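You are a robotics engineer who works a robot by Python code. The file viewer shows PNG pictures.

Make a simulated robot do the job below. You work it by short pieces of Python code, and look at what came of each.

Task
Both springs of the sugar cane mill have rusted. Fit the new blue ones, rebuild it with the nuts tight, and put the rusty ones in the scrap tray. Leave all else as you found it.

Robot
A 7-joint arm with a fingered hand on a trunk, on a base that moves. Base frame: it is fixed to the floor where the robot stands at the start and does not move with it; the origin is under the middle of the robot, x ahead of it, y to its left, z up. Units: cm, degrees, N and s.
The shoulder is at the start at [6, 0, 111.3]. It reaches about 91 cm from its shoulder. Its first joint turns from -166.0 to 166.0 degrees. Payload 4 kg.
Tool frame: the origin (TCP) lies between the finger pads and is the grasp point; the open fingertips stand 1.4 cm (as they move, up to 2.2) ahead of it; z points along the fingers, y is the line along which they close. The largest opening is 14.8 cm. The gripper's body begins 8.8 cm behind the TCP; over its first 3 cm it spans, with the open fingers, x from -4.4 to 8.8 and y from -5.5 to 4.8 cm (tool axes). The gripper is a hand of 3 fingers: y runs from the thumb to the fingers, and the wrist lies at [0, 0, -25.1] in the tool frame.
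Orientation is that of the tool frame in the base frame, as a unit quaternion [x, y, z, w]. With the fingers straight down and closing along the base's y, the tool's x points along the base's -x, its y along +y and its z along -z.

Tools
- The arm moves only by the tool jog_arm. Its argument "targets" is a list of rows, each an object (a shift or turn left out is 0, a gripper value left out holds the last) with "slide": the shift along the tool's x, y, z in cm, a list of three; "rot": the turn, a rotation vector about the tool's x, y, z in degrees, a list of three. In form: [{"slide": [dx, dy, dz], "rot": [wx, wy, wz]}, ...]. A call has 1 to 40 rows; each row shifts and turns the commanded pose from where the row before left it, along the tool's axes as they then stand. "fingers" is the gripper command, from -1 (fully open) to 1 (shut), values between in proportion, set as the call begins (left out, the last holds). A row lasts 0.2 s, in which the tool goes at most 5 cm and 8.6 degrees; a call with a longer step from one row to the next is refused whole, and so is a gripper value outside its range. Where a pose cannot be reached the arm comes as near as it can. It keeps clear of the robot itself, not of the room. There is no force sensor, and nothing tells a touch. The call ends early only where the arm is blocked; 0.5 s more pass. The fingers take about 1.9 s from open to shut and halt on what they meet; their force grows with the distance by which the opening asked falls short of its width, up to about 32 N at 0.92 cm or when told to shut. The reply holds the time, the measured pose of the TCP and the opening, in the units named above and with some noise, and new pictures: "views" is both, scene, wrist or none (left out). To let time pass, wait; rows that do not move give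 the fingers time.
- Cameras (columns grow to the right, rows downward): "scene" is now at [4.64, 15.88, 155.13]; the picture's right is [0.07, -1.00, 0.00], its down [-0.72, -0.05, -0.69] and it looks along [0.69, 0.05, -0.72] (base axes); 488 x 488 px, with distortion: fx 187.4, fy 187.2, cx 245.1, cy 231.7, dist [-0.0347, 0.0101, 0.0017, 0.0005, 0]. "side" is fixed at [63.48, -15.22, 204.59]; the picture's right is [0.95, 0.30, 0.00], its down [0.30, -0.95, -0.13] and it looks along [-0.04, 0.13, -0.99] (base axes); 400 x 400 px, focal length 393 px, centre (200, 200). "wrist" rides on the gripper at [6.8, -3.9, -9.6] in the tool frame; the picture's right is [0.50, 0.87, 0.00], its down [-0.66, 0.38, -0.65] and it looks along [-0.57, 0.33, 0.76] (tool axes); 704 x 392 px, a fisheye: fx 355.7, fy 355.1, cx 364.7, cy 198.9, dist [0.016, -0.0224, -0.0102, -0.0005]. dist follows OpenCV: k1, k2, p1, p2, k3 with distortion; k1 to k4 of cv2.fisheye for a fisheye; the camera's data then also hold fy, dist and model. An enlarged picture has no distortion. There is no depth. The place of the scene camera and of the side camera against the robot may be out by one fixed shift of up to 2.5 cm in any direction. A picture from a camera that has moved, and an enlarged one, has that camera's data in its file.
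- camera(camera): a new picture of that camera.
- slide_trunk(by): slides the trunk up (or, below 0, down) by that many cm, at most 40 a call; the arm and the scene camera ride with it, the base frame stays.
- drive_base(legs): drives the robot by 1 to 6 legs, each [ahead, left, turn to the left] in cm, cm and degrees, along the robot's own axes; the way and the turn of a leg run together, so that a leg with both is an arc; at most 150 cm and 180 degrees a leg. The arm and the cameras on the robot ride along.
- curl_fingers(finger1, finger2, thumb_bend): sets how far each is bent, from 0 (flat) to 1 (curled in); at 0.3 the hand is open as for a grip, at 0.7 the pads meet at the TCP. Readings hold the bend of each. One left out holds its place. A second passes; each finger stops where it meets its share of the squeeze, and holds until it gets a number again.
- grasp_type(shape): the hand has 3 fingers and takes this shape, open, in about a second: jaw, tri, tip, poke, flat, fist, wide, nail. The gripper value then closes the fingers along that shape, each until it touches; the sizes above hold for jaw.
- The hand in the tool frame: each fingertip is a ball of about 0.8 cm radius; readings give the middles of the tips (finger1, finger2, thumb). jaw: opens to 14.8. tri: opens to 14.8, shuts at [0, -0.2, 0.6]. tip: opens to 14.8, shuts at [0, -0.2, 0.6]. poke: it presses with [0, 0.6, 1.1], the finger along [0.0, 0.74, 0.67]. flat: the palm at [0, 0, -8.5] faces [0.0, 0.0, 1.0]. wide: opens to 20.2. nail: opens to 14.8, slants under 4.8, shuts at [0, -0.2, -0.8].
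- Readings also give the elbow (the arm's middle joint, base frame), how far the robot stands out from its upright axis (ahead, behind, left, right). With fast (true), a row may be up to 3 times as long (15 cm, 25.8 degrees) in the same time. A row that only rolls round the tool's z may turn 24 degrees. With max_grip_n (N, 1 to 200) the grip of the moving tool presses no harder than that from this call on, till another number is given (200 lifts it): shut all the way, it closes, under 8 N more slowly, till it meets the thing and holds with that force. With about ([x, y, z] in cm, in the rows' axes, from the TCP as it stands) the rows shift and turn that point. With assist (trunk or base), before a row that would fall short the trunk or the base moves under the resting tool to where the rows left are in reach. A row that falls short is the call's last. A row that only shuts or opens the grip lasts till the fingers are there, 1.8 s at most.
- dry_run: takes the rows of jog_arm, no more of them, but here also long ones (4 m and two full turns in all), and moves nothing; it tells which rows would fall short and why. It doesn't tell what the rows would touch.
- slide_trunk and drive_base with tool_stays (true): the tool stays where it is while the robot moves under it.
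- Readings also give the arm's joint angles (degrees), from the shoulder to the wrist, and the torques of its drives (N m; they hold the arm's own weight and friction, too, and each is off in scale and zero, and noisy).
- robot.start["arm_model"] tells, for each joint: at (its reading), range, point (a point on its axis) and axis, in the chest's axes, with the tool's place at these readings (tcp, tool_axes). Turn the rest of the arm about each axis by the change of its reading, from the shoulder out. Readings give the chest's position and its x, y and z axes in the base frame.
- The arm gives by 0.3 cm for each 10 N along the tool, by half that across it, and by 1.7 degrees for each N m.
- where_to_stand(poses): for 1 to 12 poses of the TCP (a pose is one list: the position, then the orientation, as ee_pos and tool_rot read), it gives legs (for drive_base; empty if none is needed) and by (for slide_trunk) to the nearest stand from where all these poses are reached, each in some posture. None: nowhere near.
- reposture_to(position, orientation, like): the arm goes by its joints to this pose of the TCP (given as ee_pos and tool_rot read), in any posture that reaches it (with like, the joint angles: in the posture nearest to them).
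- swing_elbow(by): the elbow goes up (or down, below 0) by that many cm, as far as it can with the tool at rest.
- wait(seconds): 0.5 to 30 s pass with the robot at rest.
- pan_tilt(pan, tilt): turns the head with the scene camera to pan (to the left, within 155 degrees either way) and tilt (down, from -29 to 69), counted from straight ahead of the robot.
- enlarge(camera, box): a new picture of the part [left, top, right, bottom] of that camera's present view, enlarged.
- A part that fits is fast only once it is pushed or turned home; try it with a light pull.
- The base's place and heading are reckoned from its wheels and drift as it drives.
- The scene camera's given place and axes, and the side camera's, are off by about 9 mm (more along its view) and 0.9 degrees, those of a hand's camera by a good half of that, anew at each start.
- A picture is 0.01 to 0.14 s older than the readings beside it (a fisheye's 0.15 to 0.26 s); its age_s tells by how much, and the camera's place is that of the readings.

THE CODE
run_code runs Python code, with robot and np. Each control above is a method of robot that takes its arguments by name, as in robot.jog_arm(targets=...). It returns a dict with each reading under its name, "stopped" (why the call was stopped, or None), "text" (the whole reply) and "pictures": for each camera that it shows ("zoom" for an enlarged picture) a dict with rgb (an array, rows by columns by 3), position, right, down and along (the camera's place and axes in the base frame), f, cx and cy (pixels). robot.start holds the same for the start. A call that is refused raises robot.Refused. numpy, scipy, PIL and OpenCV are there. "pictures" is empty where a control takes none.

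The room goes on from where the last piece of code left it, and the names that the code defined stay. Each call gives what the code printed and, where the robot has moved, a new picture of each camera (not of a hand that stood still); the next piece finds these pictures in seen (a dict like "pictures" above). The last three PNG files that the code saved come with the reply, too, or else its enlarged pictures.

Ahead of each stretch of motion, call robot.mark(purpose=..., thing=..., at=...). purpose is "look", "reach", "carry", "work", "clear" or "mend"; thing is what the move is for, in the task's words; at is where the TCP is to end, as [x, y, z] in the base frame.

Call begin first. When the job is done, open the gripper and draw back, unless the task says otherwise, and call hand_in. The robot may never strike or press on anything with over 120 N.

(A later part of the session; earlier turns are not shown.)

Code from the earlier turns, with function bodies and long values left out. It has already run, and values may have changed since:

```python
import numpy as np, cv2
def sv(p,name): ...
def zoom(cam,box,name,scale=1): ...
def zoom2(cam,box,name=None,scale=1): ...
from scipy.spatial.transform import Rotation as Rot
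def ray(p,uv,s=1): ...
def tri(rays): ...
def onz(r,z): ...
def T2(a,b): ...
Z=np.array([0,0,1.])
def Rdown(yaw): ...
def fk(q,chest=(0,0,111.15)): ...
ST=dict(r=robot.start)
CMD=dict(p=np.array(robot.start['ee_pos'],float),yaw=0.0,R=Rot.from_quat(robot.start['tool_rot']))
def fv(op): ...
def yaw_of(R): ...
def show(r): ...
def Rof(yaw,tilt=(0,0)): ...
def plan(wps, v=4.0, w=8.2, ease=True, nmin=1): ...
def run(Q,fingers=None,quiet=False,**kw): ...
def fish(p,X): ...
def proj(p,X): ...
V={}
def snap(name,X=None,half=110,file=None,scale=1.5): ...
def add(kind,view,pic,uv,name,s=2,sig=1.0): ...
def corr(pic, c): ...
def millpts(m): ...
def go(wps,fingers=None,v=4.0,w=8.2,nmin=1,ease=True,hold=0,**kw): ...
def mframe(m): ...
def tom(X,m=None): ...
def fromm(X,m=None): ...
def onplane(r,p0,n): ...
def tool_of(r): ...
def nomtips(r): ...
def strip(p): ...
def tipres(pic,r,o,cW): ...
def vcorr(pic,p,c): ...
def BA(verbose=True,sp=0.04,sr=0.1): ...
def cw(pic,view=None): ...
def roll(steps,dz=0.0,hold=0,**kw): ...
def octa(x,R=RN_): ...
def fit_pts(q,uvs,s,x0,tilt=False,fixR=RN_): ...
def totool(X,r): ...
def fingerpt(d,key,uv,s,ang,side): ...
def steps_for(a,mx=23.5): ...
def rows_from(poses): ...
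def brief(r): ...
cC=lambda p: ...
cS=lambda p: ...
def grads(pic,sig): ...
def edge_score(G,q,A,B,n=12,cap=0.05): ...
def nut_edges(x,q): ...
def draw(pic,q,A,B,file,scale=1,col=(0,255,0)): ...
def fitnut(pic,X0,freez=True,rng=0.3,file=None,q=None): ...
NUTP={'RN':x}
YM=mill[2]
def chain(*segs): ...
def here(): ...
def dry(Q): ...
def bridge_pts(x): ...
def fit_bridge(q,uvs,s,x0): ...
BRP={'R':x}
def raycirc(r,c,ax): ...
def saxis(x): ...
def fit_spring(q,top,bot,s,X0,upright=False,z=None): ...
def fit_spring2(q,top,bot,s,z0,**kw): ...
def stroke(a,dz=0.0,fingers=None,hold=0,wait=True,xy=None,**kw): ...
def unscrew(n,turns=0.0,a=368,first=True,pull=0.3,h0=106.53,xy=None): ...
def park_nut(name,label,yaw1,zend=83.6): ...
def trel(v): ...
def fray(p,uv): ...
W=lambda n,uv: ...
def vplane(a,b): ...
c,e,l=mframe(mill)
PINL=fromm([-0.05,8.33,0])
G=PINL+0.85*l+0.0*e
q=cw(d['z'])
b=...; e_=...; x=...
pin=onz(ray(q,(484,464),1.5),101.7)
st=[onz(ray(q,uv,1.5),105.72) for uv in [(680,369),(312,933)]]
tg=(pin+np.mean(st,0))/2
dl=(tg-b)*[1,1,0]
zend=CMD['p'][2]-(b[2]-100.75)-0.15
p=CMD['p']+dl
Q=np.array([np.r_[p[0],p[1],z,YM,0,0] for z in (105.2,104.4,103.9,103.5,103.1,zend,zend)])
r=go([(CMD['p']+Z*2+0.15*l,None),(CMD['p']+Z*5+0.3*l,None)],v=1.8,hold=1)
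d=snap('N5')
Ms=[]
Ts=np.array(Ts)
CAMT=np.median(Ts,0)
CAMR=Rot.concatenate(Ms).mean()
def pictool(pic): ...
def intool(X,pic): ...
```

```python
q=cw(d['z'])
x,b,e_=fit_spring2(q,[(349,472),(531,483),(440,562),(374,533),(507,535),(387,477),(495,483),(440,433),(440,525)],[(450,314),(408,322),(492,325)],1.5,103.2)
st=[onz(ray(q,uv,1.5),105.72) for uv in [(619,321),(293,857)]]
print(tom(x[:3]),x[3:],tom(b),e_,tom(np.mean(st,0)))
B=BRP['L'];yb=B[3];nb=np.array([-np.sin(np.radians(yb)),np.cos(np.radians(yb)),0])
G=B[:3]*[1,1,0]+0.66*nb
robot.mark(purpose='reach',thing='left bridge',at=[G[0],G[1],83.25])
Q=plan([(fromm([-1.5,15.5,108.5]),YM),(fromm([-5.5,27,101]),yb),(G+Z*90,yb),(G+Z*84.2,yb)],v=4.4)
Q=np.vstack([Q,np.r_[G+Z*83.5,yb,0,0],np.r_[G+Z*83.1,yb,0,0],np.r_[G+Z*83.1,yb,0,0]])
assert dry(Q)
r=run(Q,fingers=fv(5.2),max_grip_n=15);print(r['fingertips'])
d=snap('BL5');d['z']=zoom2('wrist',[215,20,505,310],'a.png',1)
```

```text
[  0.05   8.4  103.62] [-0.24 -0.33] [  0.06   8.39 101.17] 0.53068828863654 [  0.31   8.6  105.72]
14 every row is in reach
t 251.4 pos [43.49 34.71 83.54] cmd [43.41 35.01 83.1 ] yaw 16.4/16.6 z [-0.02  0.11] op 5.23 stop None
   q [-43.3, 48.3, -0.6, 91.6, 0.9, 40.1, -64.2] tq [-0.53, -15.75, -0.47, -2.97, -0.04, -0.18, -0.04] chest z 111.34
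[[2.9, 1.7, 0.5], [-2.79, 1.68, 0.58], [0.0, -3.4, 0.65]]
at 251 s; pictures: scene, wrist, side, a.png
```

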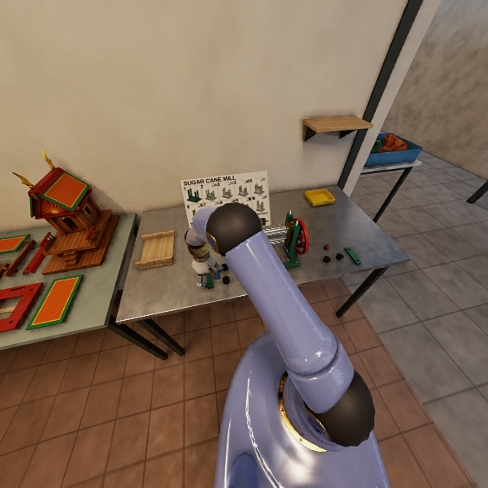

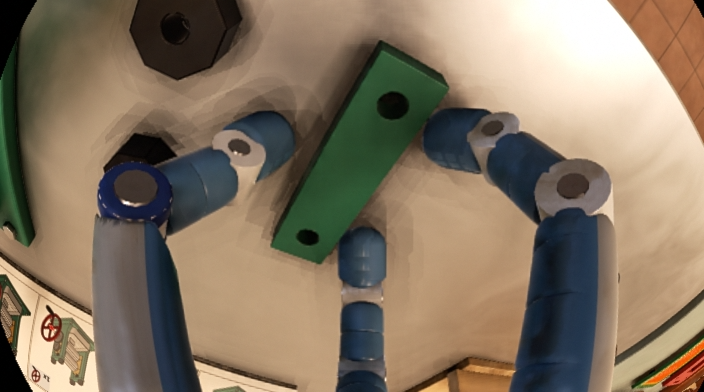

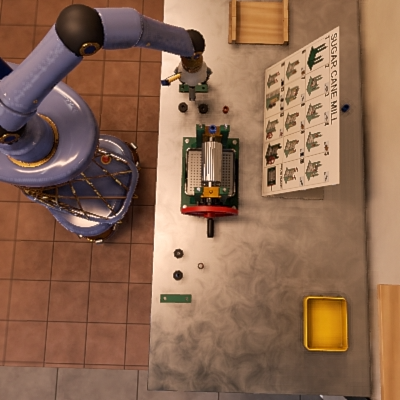

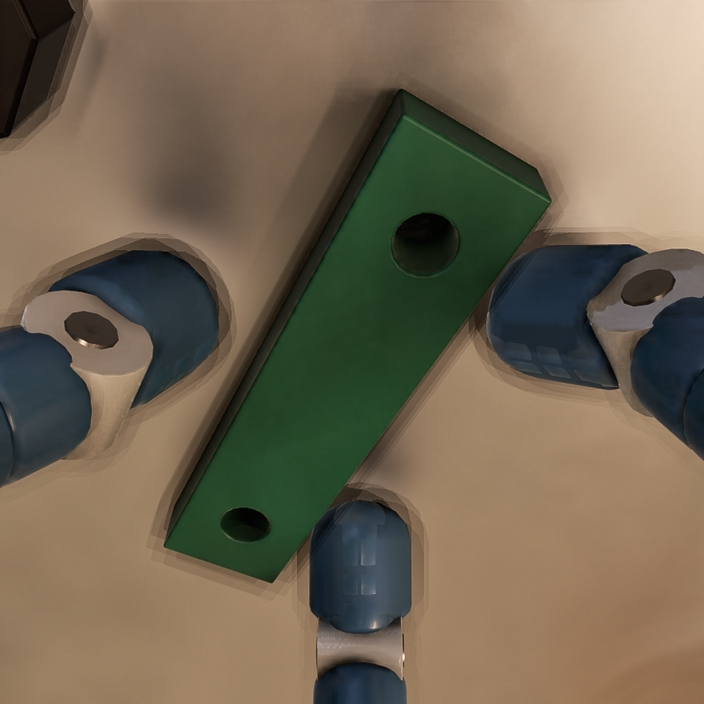

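```python
q=cw(d['z'])
x,e_=fit_bridge(q,[(405,116),(551,203),(164,546),(274,583),(425,244),(245,524),(401,89),(538,171)],1,np.r_[B[:3],YM,0,0]);print(x,e_,intool(x[:3],d['z']))
for k,uv in (('BL4',[(408,91),(557,181),(159,535),(269,574),(427,225),(242,513),(404,65),(543,149)]),('B4',[(394,104),(547,190),(163,543),(273,580),(421,236),(244,521),(394,78),(535,160)])):
    x_,e_=fit_bridge(cw(V[k]['z']),uv,1,np.r_[V[k]['r']['ee_pos'],YM,0,0]);print(k,intool(x_[:3],V[k]['z']))
for k,uv in (('BL2',[(605,139),(836,282),(228,814),(398,877),(636,348),(353,784),(604,102),(818,238)]),('B2',[(600,162),(826,297),(226,824),(392,887),(631,362),(351,795),(599,124),(808,257)])):
    x_,e_=fit_bridge(cw(V[k]['z']),uv,1.5,np.r_[V[k]['r']['ee_pos'],YM,0,0]);print(k,intool(x_[:3],V[k]['z']))
```

```text
[43.65 34.38 83.05 17.1  -0.11  0.2 ] 0.8515284591518248 [-0.07 -0.56  0.43]
BL4 [ 0.22 -0.73  0.38]
B4 [ 0.03 -0.68  0.37]
BL2 [ 0.22 -0.81  0.09]
B2 [ 0.02 -0.75  0.16]
at 251 s; pictures: none, as the robot has not moved
```

```python
r=robot.curl_fingers(finger1=0.635,finger2=0.635,thumb_bend=0.614);ST['r']=r;show(r);print(r['fingertips'],r['bend'])
robot.mark(purpose='carry',thing='left bridge',at=list(fromm([-0.05,9.0,104.8])))
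p=CMD['p'].copy()
Q=np.array([np.r_[p+Z*z,CMD['yaw'],0,0] for z in (0,0.4,1.1,2.0,2.8,3.2,3.2)])
r=run(Q);print(r['fingertips'])
d=snap('BL6');d['z']=zoom2('wrist',[215,20,505,310],'a.png',1.5)
```

```text
t 252.3 pos [43.49 34.94 83.63] cmd [43.41 35.01 83.1 ] yaw 16.4/16.6 z [0.1  0.13] op 3.68 stop None
   q [-43.3, 48.1, -0.6, 91.6, 0.8, 40.1, -64.2] tq [-0.05, -14.38, 0.3, -1.9, 0.12, 0.02, -0.05] chest z 111.34
[[2.56, 1.55, 0.71], [-2.5, 1.36, 0.66], [-0.05, -3.05, 0.71]] [0.58, 0.58, 0.6]
t 253.9 pos [43.45 35.   86.4 ] cmd [43.41 35.01 86.3 ] yaw 16.4/16.6 z [-0.02  0.11] op 3.72 stop None
   q [-44.4, 45.0, -2.0, 91.6, 2.2, 43.4, -65.0] tq [-0.27, -18.15, -0.05, -4.15, 0.07, 0.07, -0.05] chest z 111.38
[[2.63, 1.71, 0.83], [-2.65, 1.65, 0.96], [0.05, -2.94, 0.79]]
at 254 s; pictures: scene, wrist, side, a.png
```

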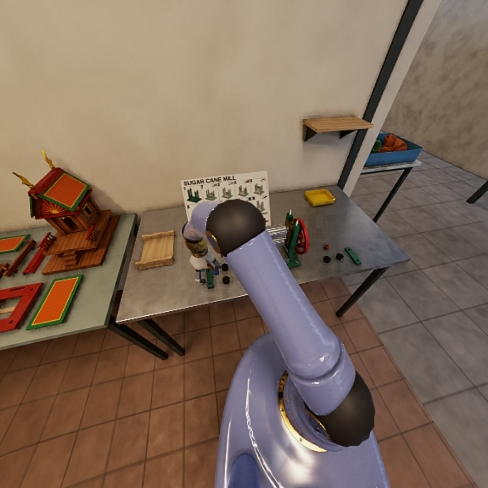

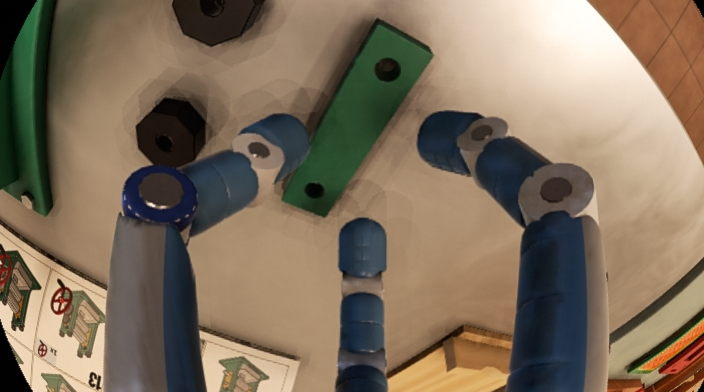

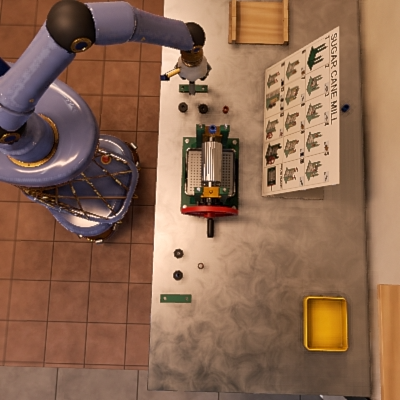

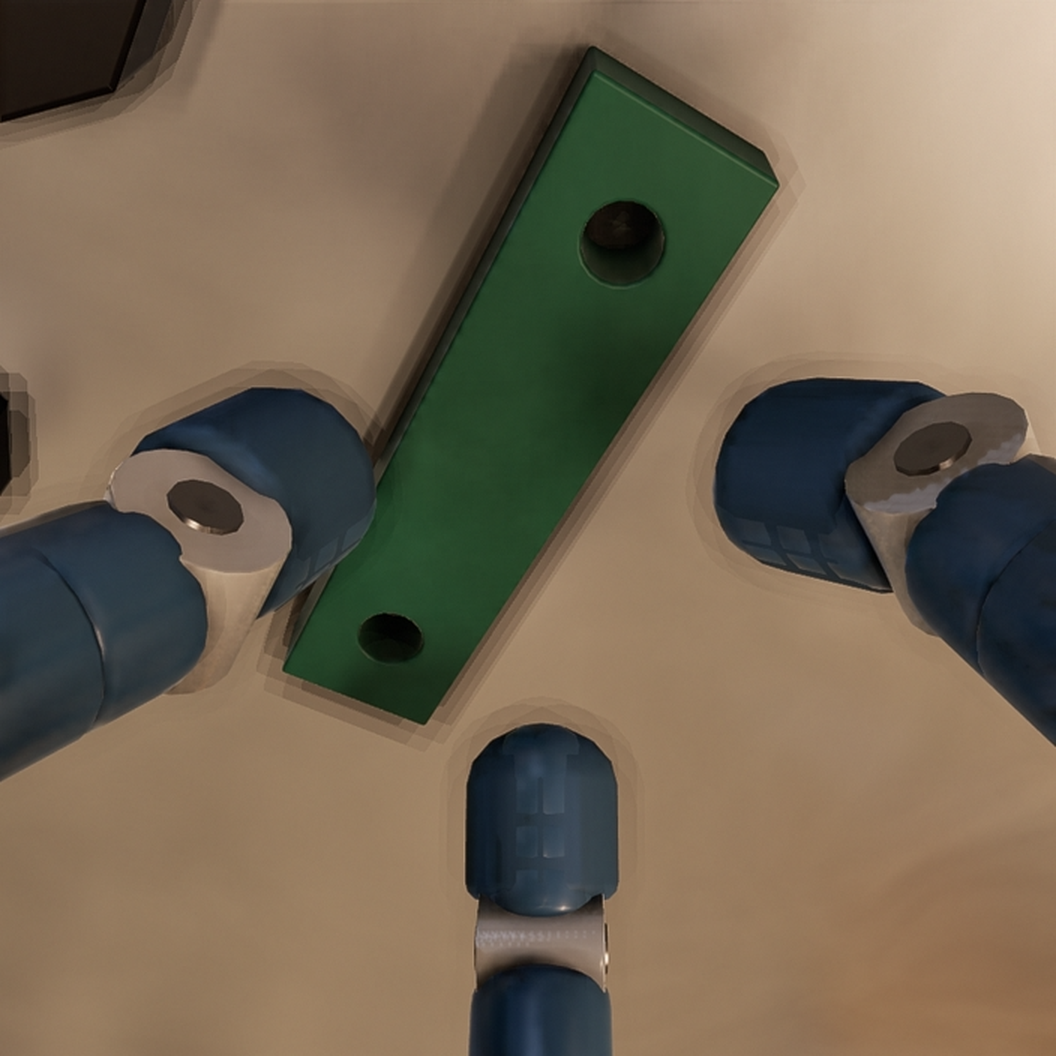

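```python
robot.mark(purpose='mend',thing='left bridge',at=[G[0],G[1],83.6])
p=CMD['p']*[1,1,0]+[0.0,0.03,0]
Q=np.array([np.r_[p+Z*z,CMD['yaw'],0,0] for z in (86.0,85.2,84.4,83.8,83.42,83.42,83.42)])
r=run(Q,fingers=fv(5.1),max_grip_n=30);print(r['fingertips'])
d=snap('BL7');d['z']=zoom2('wrist',[215,20,505,310],'a.png',1)
```

```text
t 255.4 pos [43.41 35.17 83.62] cmd [43.41 35.04 83.42] yaw 16.4/16.6 z [-0.11 -0.02] op 5.1 stop None
   q [-44.2, 48.3, -1.7, 91.3, 2.1, 40.5, -64.9] tq [-0.06, -19.13, -0.16, -3.62, 0.08, -0.03, -0.06] chest z 111.39
[[2.88, 1.7, 0.68], [-2.9, 1.73, 0.57], [0.01, -3.33, 0.55]]
at 255 s; pictures: scene, wrist, side, a.png
```

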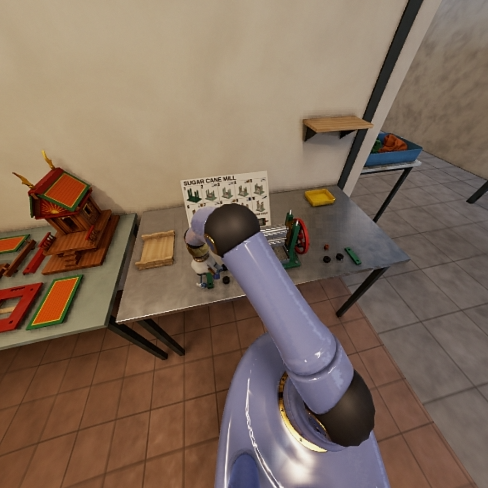

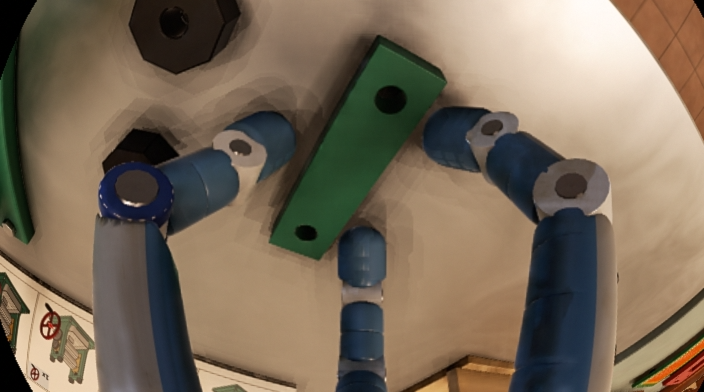

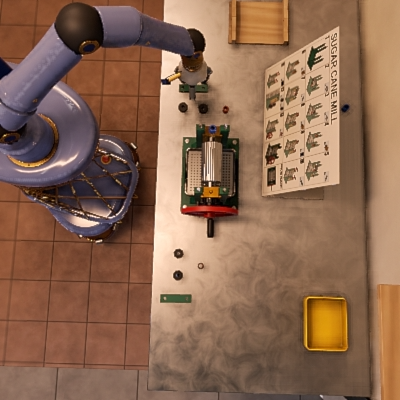

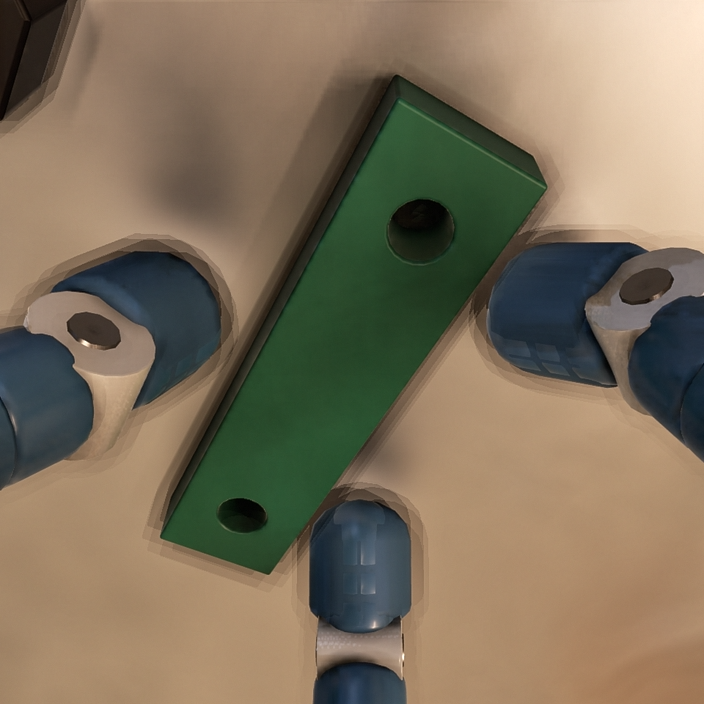

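```python
x,e_=fit_bridge(cw(d['z']),[(399,101),(547,187),(160,538),(270,575),(421,231),(243,515),(395,74),(534,155)],1,np.r_[B[:3],YM,0,0]);print(intool(x[:3],d['z']),x[3:])
r=robot.curl_fingers(finger1=0.637,finger2=0.637,thumb_bend=0.616);ST['r']=r;show(r);print(r['fingertips'],r['bend'])
d=snap('BL8');d['z']=zoom2('wrist',[215,20,505,310],'a.png',1)
```

```text
[ 0.06 -0.7   0.48] [17.23  0.16 -0.8 ]
t 256.7 pos [43.42 35.18 83.61] cmd [43.41 35.04 83.42] yaw 16.4/16.6 z [-0.02  0.11] op 2.42 stop None
   q [-44.2, 48.3, -1.7, 91.3, 2.0, 40.4, -64.9] tq [0.03, -18.82, 0.05, -3.94, 0.1, 0.01, -0.07] chest z 111.38
[[1.77, 1.03, 0.58], [-1.86, 1.16, 0.56], [-0.06, -2.52, 0.68]] [0.64, 0.63, 0.61]
at 257 s; pictures: scene, wrist, side, a.png
```

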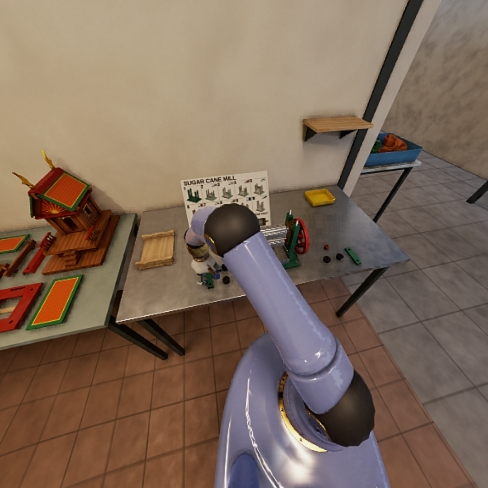

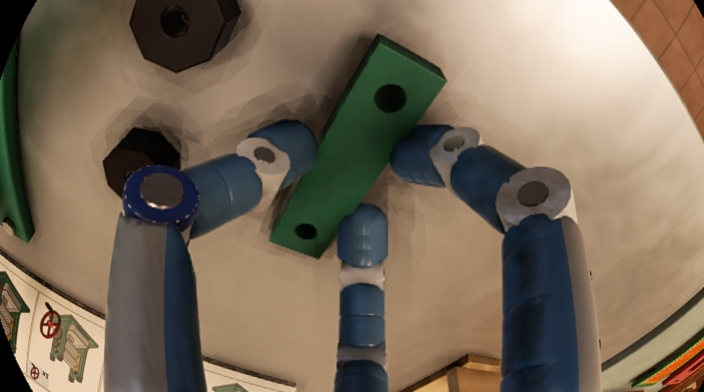

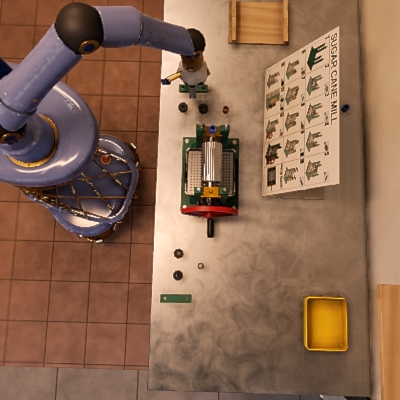

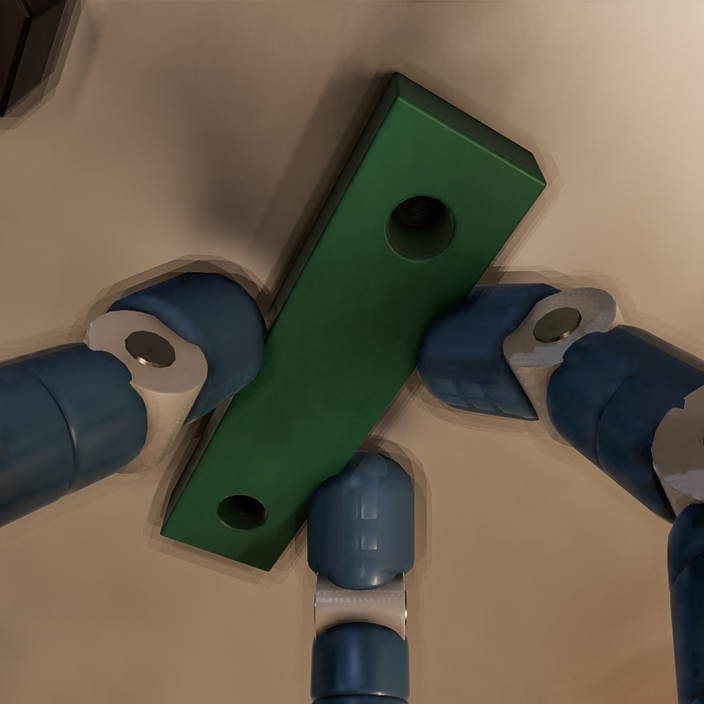

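```python
robot.mark(purpose='carry',thing='left bridge',at=list(fromm([-0.05,9.0,104.8])))
p=CMD['p'].copy()
Q=np.array([np.r_[p+Z*z,CMD['yaw'],0,0] for z in (0.4,1.1,2.0,2.6,2.8)])
r=run(Q);print(r['fingertips'])
d=snap('BL9');d['z']=zoom2('wrist',[215,20,505,310],'a.png',1)
```

```text
t 258.1 pos [43.35 35.03 86.36] cmd [43.41 35.04 86.22] yaw 16.4/16.6 z [-0.11 -0.02] op 2.43 stop None
   q [-44.1, 45.1, -1.5, 91.5, 1.7, 43.4, -64.6] tq [0.28, -19.0, -0.31, -4.71, 0.03, 0.02, -0.1] chest z 111.38
[[1.77, 1.12, 0.45], [-1.86, 1.16, 0.56], [-0.06, -2.52, 0.68]]
at 258 s; pictures: scene, wrist, side, a.png
```

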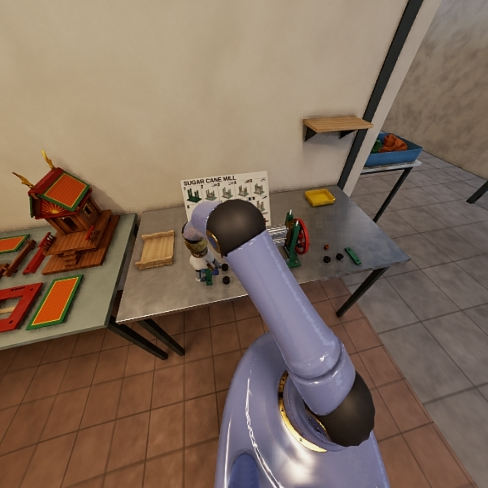

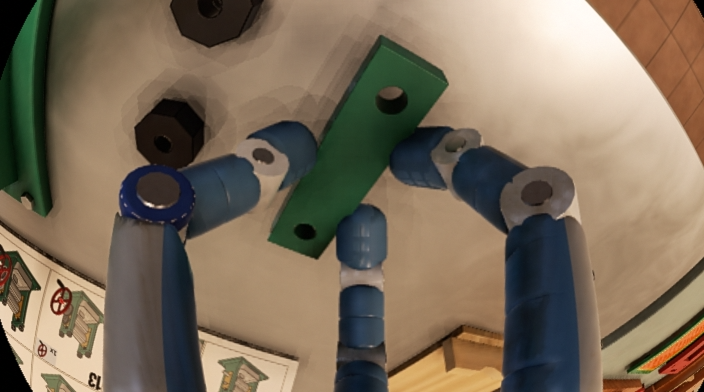

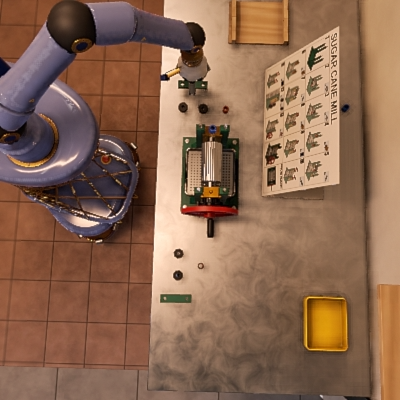

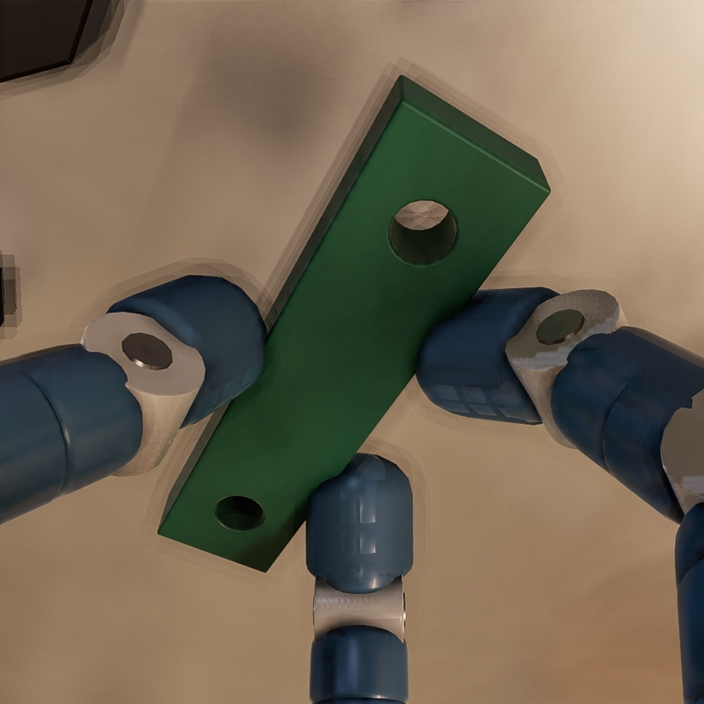

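```python
x,e_=fit_bridge(cw(d['z']),[(403,102),(551,191),(157,534),(266,572),(423,232),(240,513),(401,75),(537,159)],1,np.r_[B[:3]+Z*3,YM,0,0]);tb=intool(x[:3],d['z']);print(tb,x[3:],e_)
yw=CMD['yaw']+(16.55-x[3])
CL=fromm([-0.05,8.37,0])
G=CL-Rdown(yw).apply([tb[0],tb[1],0]);zh=105.72+0.7+1.15+tb[2]
Q=plan([(fromm([-5.8,28,94]),yw),(fromm([-4,22,105]),yw),(G+3*l+Z*109.2,yw),(G+Z*(zh-0.1),yw)],v=3.6)
Q=np.vstack([Q,Q[-1:],Q[-1:]])
assert dry(Q)
r=run(Q);print(r['fingertips'],tom(r['ee_pos']))
d=snap('BL10');d['z']=zoom2('wrist',[215,10,505,300],'a.png',1.5)
```

```text
[ 0.06 -0.72  0.5 ] [16.38  0.58 -0.16] 0.6700187965121048
14 every row is in reach
t 261.0 pos [ 55.59  17.71 107.91] cmd [ 55.18  17.62 107.97] yaw 16.6/16.8 z [-0.13  0.1 ] op 2.42 stop None
   q [-22.8, 31.2, -5.1, 74.6, 2.9, 74.4, -88.8] tq [-0.33, -17.93, -0.67, -6.24, -0.03, 0.02, -0.03] chest z 111.31
[[1.77, 1.12, 0.45], [-1.78, 1.02, 0.65], [-0.06, -2.52, 0.68]] [  0.42   9.06 107.91]
at 261 s; pictures: scene, wrist, side, a.png
```

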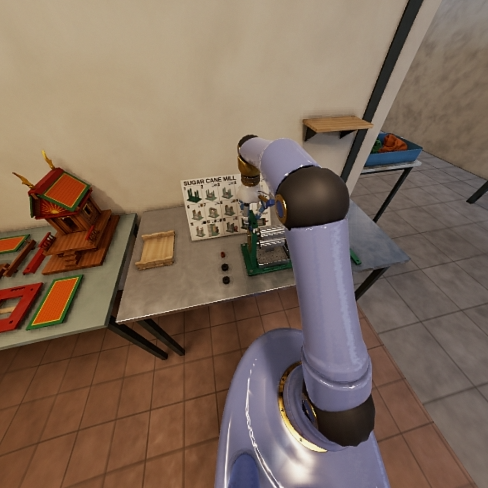

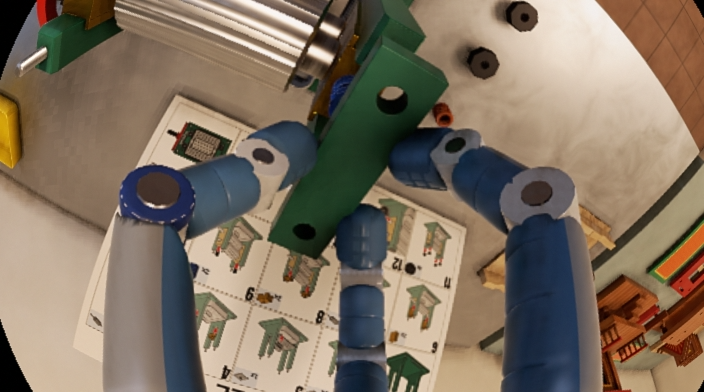

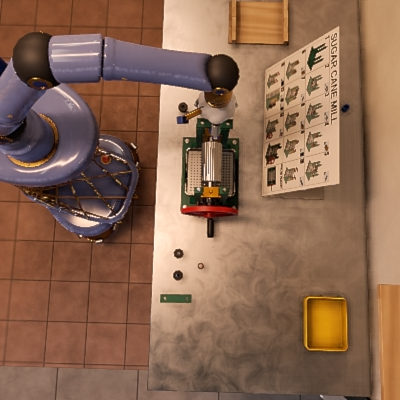

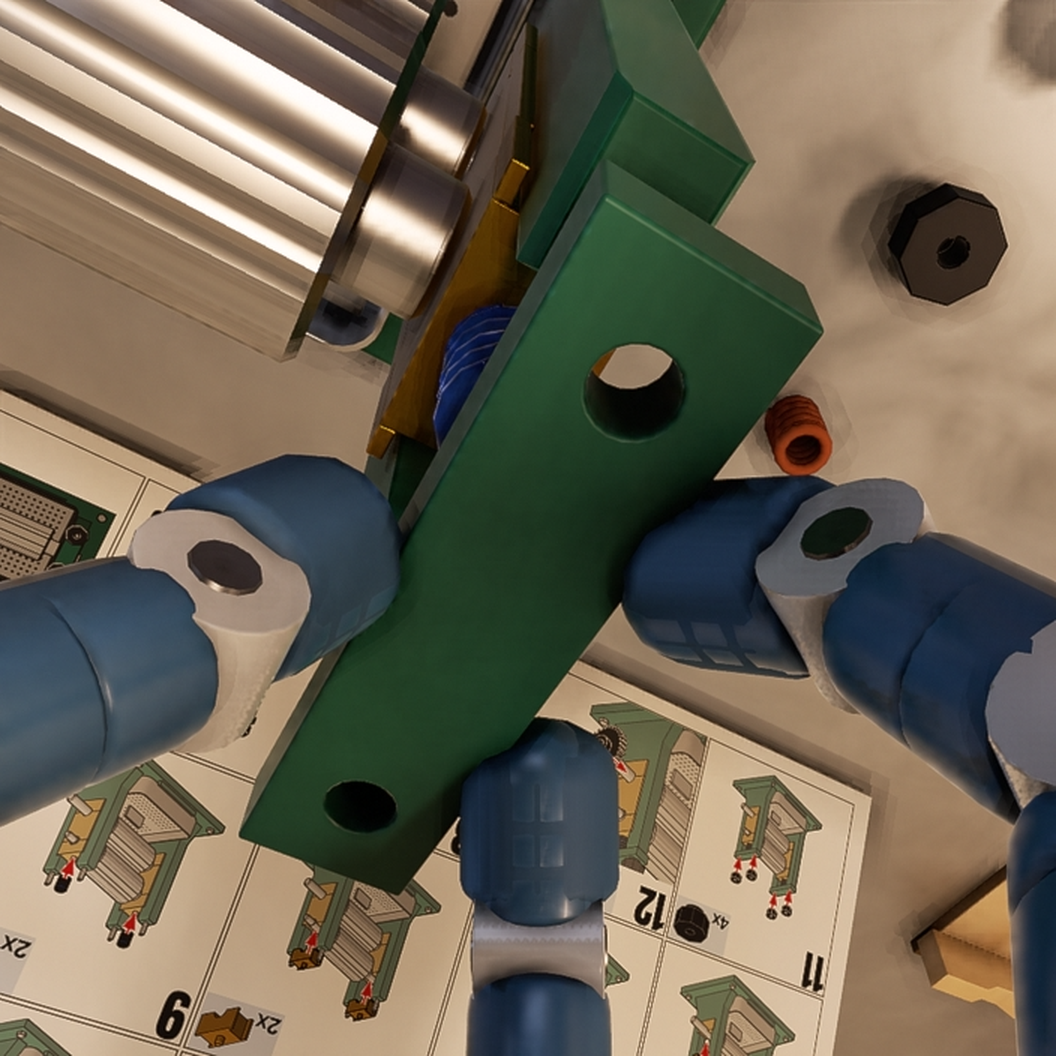

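```python
q0=cw(V['SL0']['z']);st0=np.array([onz(ray(q0,uv,1.5),105.72) for uv in [(651,319),(303,878)]]);c0=st0.mean(0)
FE=[((631,31),103.37),((804,124),103.1),((474,256),103.1),((280,514),100.8)]
Frel=[tom(onz(ray(q0,uv,1.5),z))-tom(c0)*[1,1,0] for uv,z in FE];print(Frel,np.degrees(np.arctan2(*(st0[1]-st0[0])[1::-1])))
q=cw(d['z'])
cs_=[tom(onz(ray(q,uv,1.5),f[2]))-f for uv,f in zip([(633,91),(753,163),(518,258),(370,453)],Frel)];print(cs_)
x,e_=fit_bridge(q,[(610,196),(824,331),(239,836),(400,894),(634,391),(360,807),(607,158),(806,286)],1.5,np.r_[G+Z*107.4,YM,0,0]);print(tom(x[:3]),x[3:],e_,intool(x[:3],d['z']),tom(pictool(d['z'])[0]))
```

```text
[array([ -4.52,  -0.81, 103.37]), array([ -4.58,   0.9 , 103.1 ]), array([ -2.18,  -1.03, 103.1 ]), array([  2.55,  -1.31, 100.8 ])] 16.65353219072901
[array([-0.1 ,  8.27,  0.  ]), array([-0.06,  8.28,  0.  ]), array([-0.07,  8.28,  0.  ]), array([-0.08,  8.26,  0.  ])]
[  0.32   8.24 107.37] [16.05  0.21  0.85] 0.8399420150663476 [ 0.06 -0.71  0.53] [  0.38   8.95 107.89]
at 261 s; pictures: none, as the robot has not moved
```

```python
yw=CMD['yaw']+0.4
Q=np.array([np.r_[54.98,17.6,z,yw,0,0] for z in (107.75,107.55,107.55,107.55)])
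r=run(Q)
d=snap('BL11');d['z']=zoom2('wrist',[215,10,505,300],'a.png',1.5)
```

```text
t 261.9 pos [ 55.16  17.54 107.61] cmd [ 54.98  17.6  107.55] yaw 16.9/17.2 z [-0.13  0.1 ] op 2.42 stop None
   q [-22.8, 30.6, -5.0, 76.1, 2.8, 73.5, -89.2] tq [-0.08, -17.37, -0.24, -6.24, 0.07, 0.11, -0.07] chest z 111.31
at 262 s; pictures: scene, wrist, side, a.png
```

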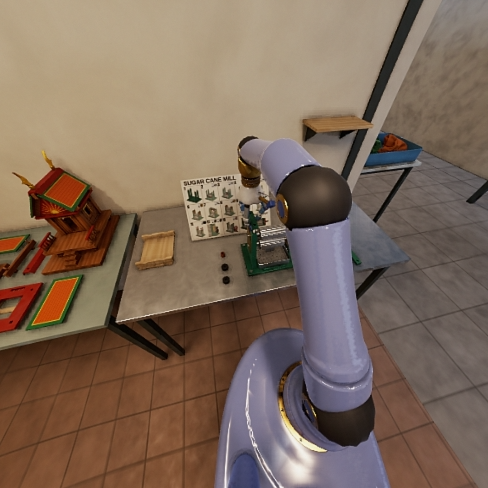

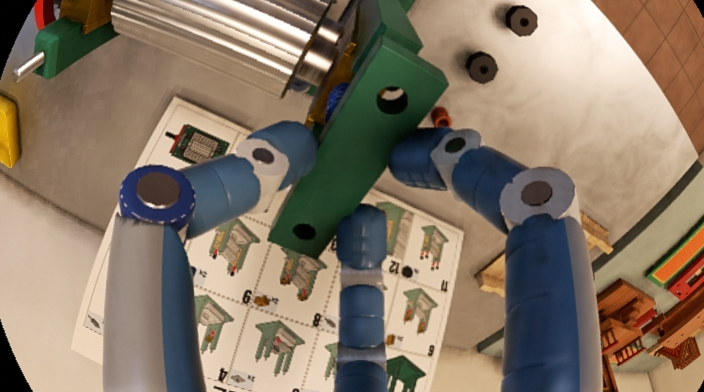

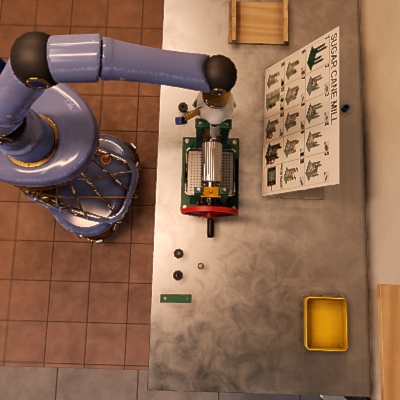

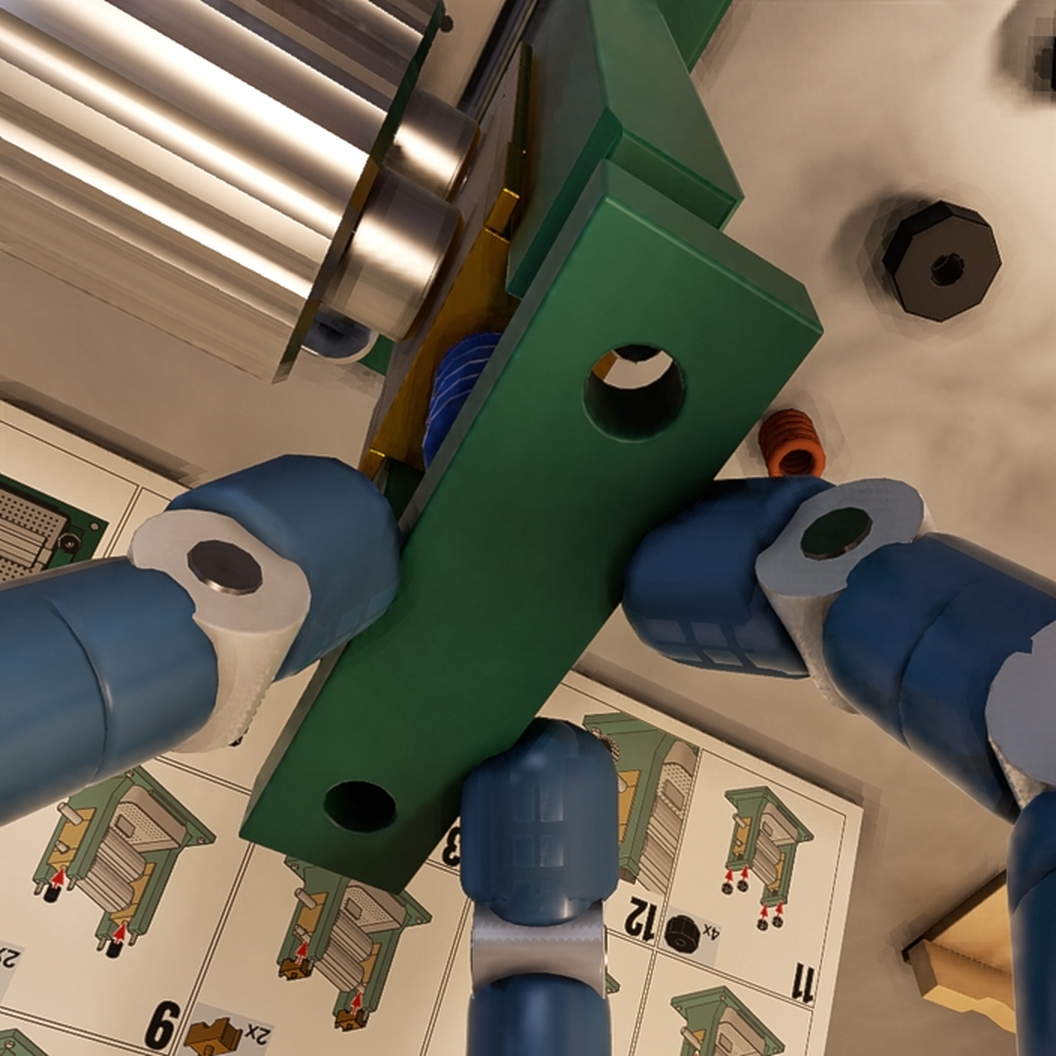

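```python
q=cw(d['z'])
cs_=np.array([tom(onz(ray(q,uv,1.5),f[2]))-f for uv,f in zip([(623,129),(743,198),(506,291)],Frel)]);print(cs_)
x,e_=fit_bridge(q,[(610,196),(824,331),(239,836),(400,894),(634,391),(360,807),(607,158),(806,286)],1.5,np.r_[G+Z*107.1,YM,0,0]);print(tom(x[:3]),x[3:],e_)
dm=cs_.mean(0)[:2]-tom(x[:3])[:2];print(dm)
assert np.linalg.norm(dm)<0.2
p=CMD['p']*[1,1,0]+0.7*(dm[0]*e+dm[1]*l)
robot.mark(purpose='work',thing='left bridge',at=[p[0],p[1],105.0])
r=run(np.array([np.r_[p+Z*z,yw,0,0] for z in (107.3,107.0,106.7,106.4,106.4)]))
d=snap('BL12');d['z']=zoom2('wrist',[215,10,505,300],'a.png',1)
```

```text
[[-0.1   8.36  0.  ]
 [-0.08  8.36  0.  ]
 [-0.06  8.35  0.  ]]
[ -0.03   8.29 107.12] [16.49  0.23  0.94] 0.8399420150658443
[-0.05  0.07]
t 263.2 pos [ 55.1   17.59 106.47] cmd [ 54.94  17.64 106.4 ] yaw 16.9/17.2 z [-0.13  0.1 ] op 2.43 stop None
   q [-22.8, 30.7, -4.8, 77.7, 2.8, 71.7, -89.1] tq [-0.35, -17.26, -0.4, -6.11, 0.04, -0.06, -0.03] chest z 111.31
at 263 s; pictures: scene, wrist, side, a.png
```

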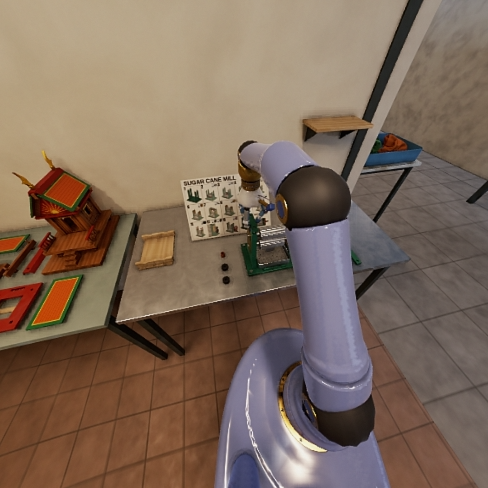

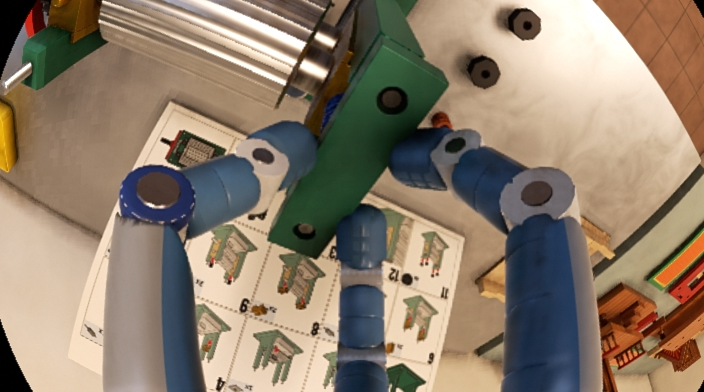

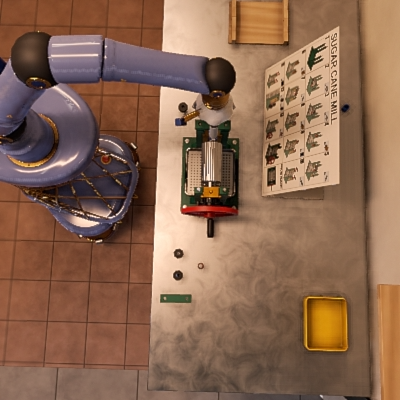

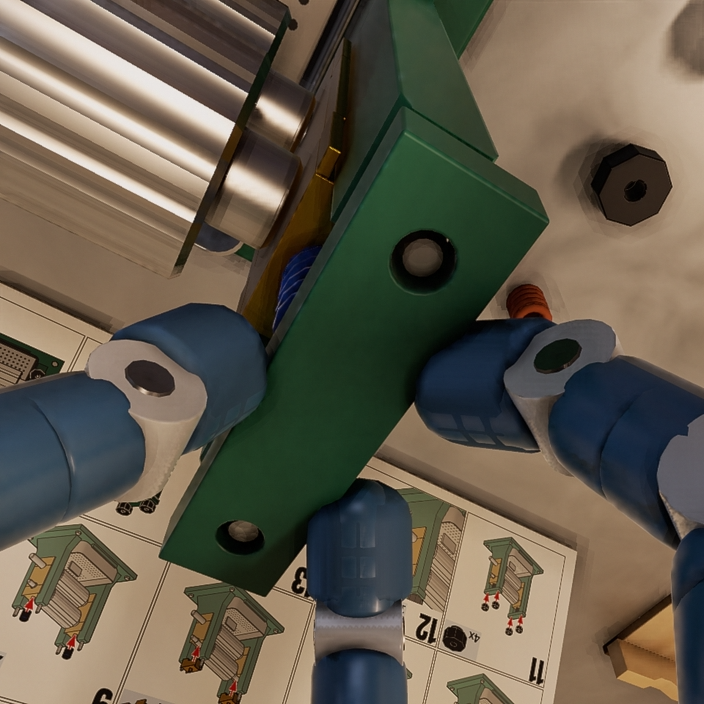

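```python
r=run(np.array([np.r_[p+Z*z,yw,0,0] for z in (105.9,105.4,105.05,104.85)]))
robot.mark(purpose='clear',thing='left bridge',at=[p[0],p[1],108.5])
r=robot.jog_arm(targets=[{}],fingers=fv(4.6));ST['r']=r;show(r)
d=snap('BL13');d['z']=zoom2('wrist',[215,40,505,330],'b.png',1)
N=NUTP['LF'][:3]*[1,1,0];ypk=50
robot.mark(purpose='reach',thing='far left nut',at=[N[0],N[1],83.7])
Q=plan([(p+Z*108.3,yw+2),(fromm([-1.2,15,108.5]),27),(N+Z*100,38),(N+Z*90,48),(N+Z*84.4,ypk)],v=4.2)
Q=np.vstack([Q,np.r_[N+Z*83.7,ypk,0,0],np.r_[N+Z*83.5,ypk,0,0],np.r_[N+Z*83.5,ypk,0,0]])
assert dry(Q)
r=run(Q)
d=snap('k1');d['z']=zoom2('wrist',[270,90,460,280])
x,s=fitnut(d['z'],N+Z*83.9,rng=.45,file='a.png');print(x,s,intool(x[:3],d['z']))
```

```text
t 264.2 pos [ 55.    17.69 104.98] cmd [ 54.94  17.64 104.85] yaw 17.0/17.2 z [-0.02  0.11] op 2.42 stop None
   q [-22.8, 31.2, -4.7, 79.7, 2.7, 69.2, -89.1] tq [-0.62, -16.9, 0.01, -4.63, 0.06, 0.69, -0.02] chest z 111.31
t 265.3 pos [ 54.91  17.63 105.13] cmd [ 54.94  17.64 104.85] yaw 16.9/17.2 z [-0.13  0.1 ] op 4.69 stop None
   q [-22.9, 31.2, -4.7, 79.8, 2.7, 69.2, -89.1] tq [-0.12, -16.53, -0.33, -5.53, 0.07, 0.04, -0.07] chest z 111.31
14 every row is in reach
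t 268.2 pos [49.12 28.57 83.53] cmd [49.03 28.51 83.5 ] yaw 49.8/50.0 z [-0.21 -0.1 ] op 4.76 stop None
   q [-31.5, 48.9, 3.0, 89.9, -3.5, 41.5, -103.7] tq [-0.2, -18.57, 0.41, -3.74, 0.06, -0.05, -0.06] chest z 111.23
[49.12 28.56 83.85  7.92] 0.7007490455217584 [ 0.15  0.02 -0.25]
at 268 s; pictures: scene, wrist, side, b.png, a.png
```

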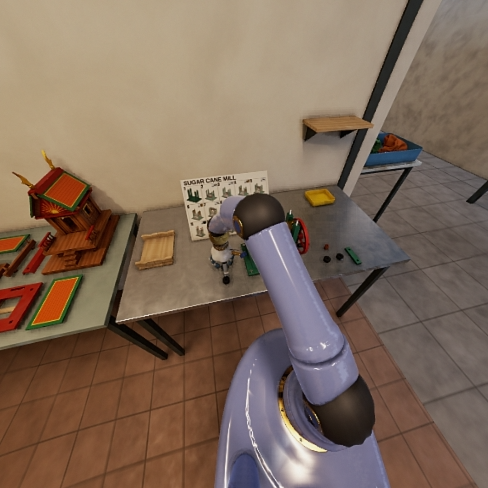

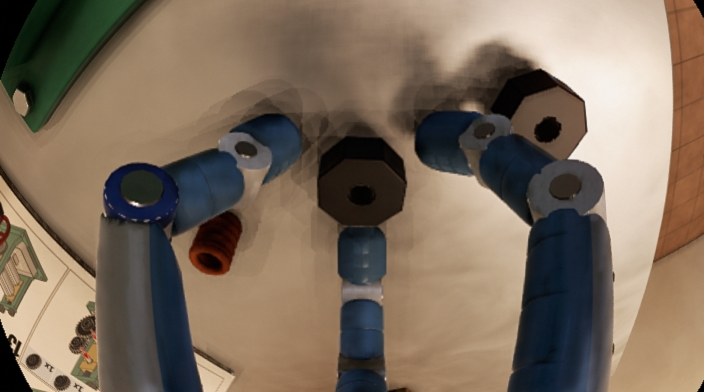

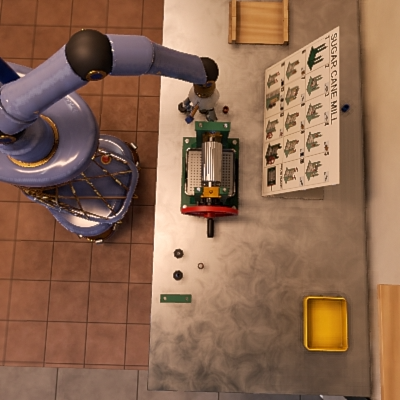

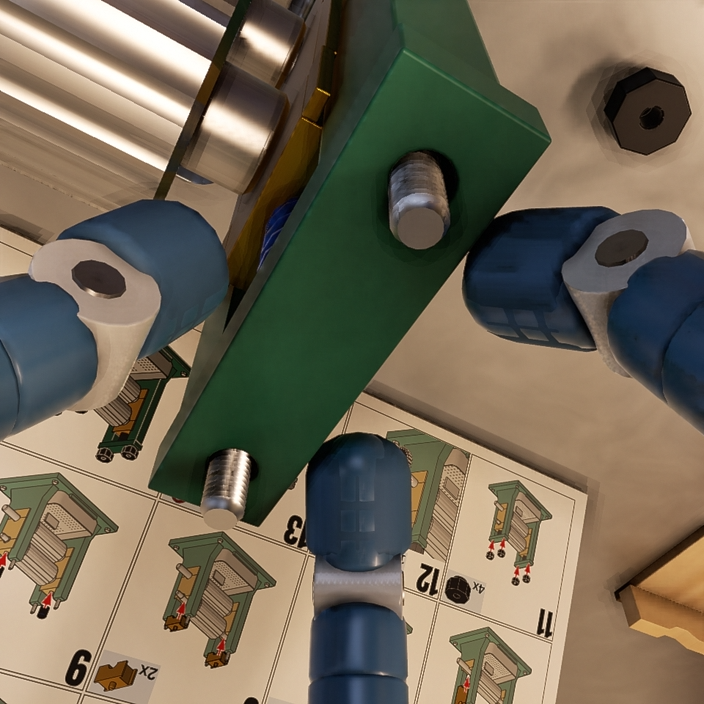

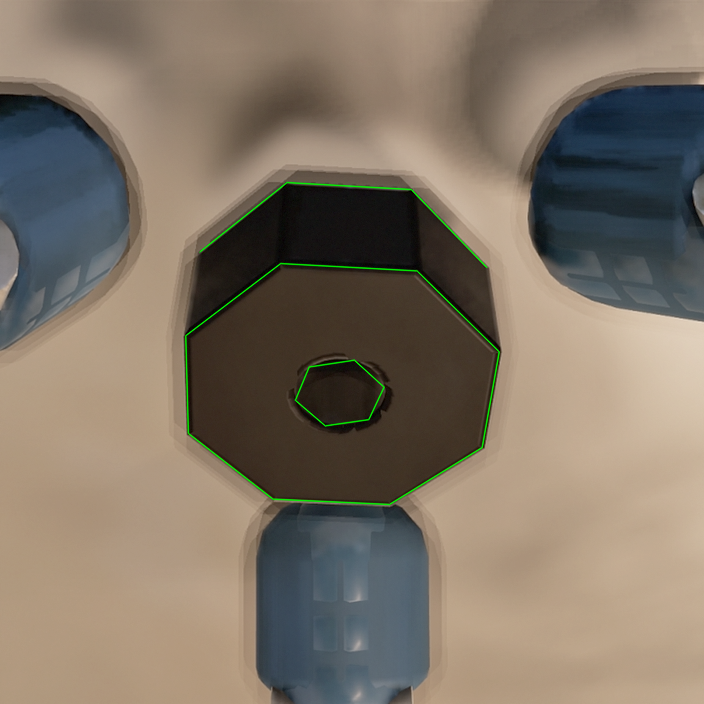

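```python
def rho(r): return np.linalg.norm(np.array(r['fingertips'])[:,:2],axis=1)
r=robot.jog_arm(targets=[{}],fingers=1.0,max_grip_n=12);ST['r']=r;print(r['fingertips'],rho(r),r['opening'])
assert rho(r).mean()<2.4
STUD=dict(LF=fromm([3.27,8.36,0]),LN=fromm([-3.38,8.33,0]));print(STUD)
S=STUD['LF'];p=CMD['p'].copy()
robot.mark(purpose='carry',thing='far left nut',at=[S[0],S[1],106.8])
C_=S+[-0.15,0,0]
Q=plan([(p+Z*4,54),(N+(S-N)*.15+Z*102,75),(N+(S-N)*.7+Z*111,95),(C_+Z*109.9,103)],v=4.0)
Q=np.vstack([Q,Q[-1:],Q[-1:]])
assert dry(Q)
r=run(Q)
d=snap('k2');d['z']=zoom2('wrist',[270,60,460,250],'a.png',1.5)
x,s=fitnut(d['z'],np.array(r['ee_pos'])+Z*.25,rng=.3,file='b.png');print(x,s,intool(x[:3],d['z']))
```

```text
[[1.9, 1.05, 0.55], [-1.88, 1.06, 0.54], [-0.05, -2.02, 0.62]] [2.17 2.16 2.02] 2.66
{'LF': array([58.52, 17.84,  0.  ]), 'LN': array([52.15, 15.94,  0.  ])}
13 every row is in reach
t 272.3 pos [ 58.5   17.75 110.15] cmd [ 58.37  17.84 109.9 ] yaw 102.9/103.0 z [-0.14 -0.18] op 2.65 stop None
   q [-10.8, 37.1, 14.7, 61.9, -9.0, 82.2, -169.1] tq [-0.45, -18.62, 0.77, -5.31, -0.01, -0.09, -0.03] chest z 111.19
[ 58.08  17.9  110.53  14.16] 0.605568125408165 [-0.08  0.32 -0.42]
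at 272 s; pictures: scene, wrist, side, a.png, b.png
```

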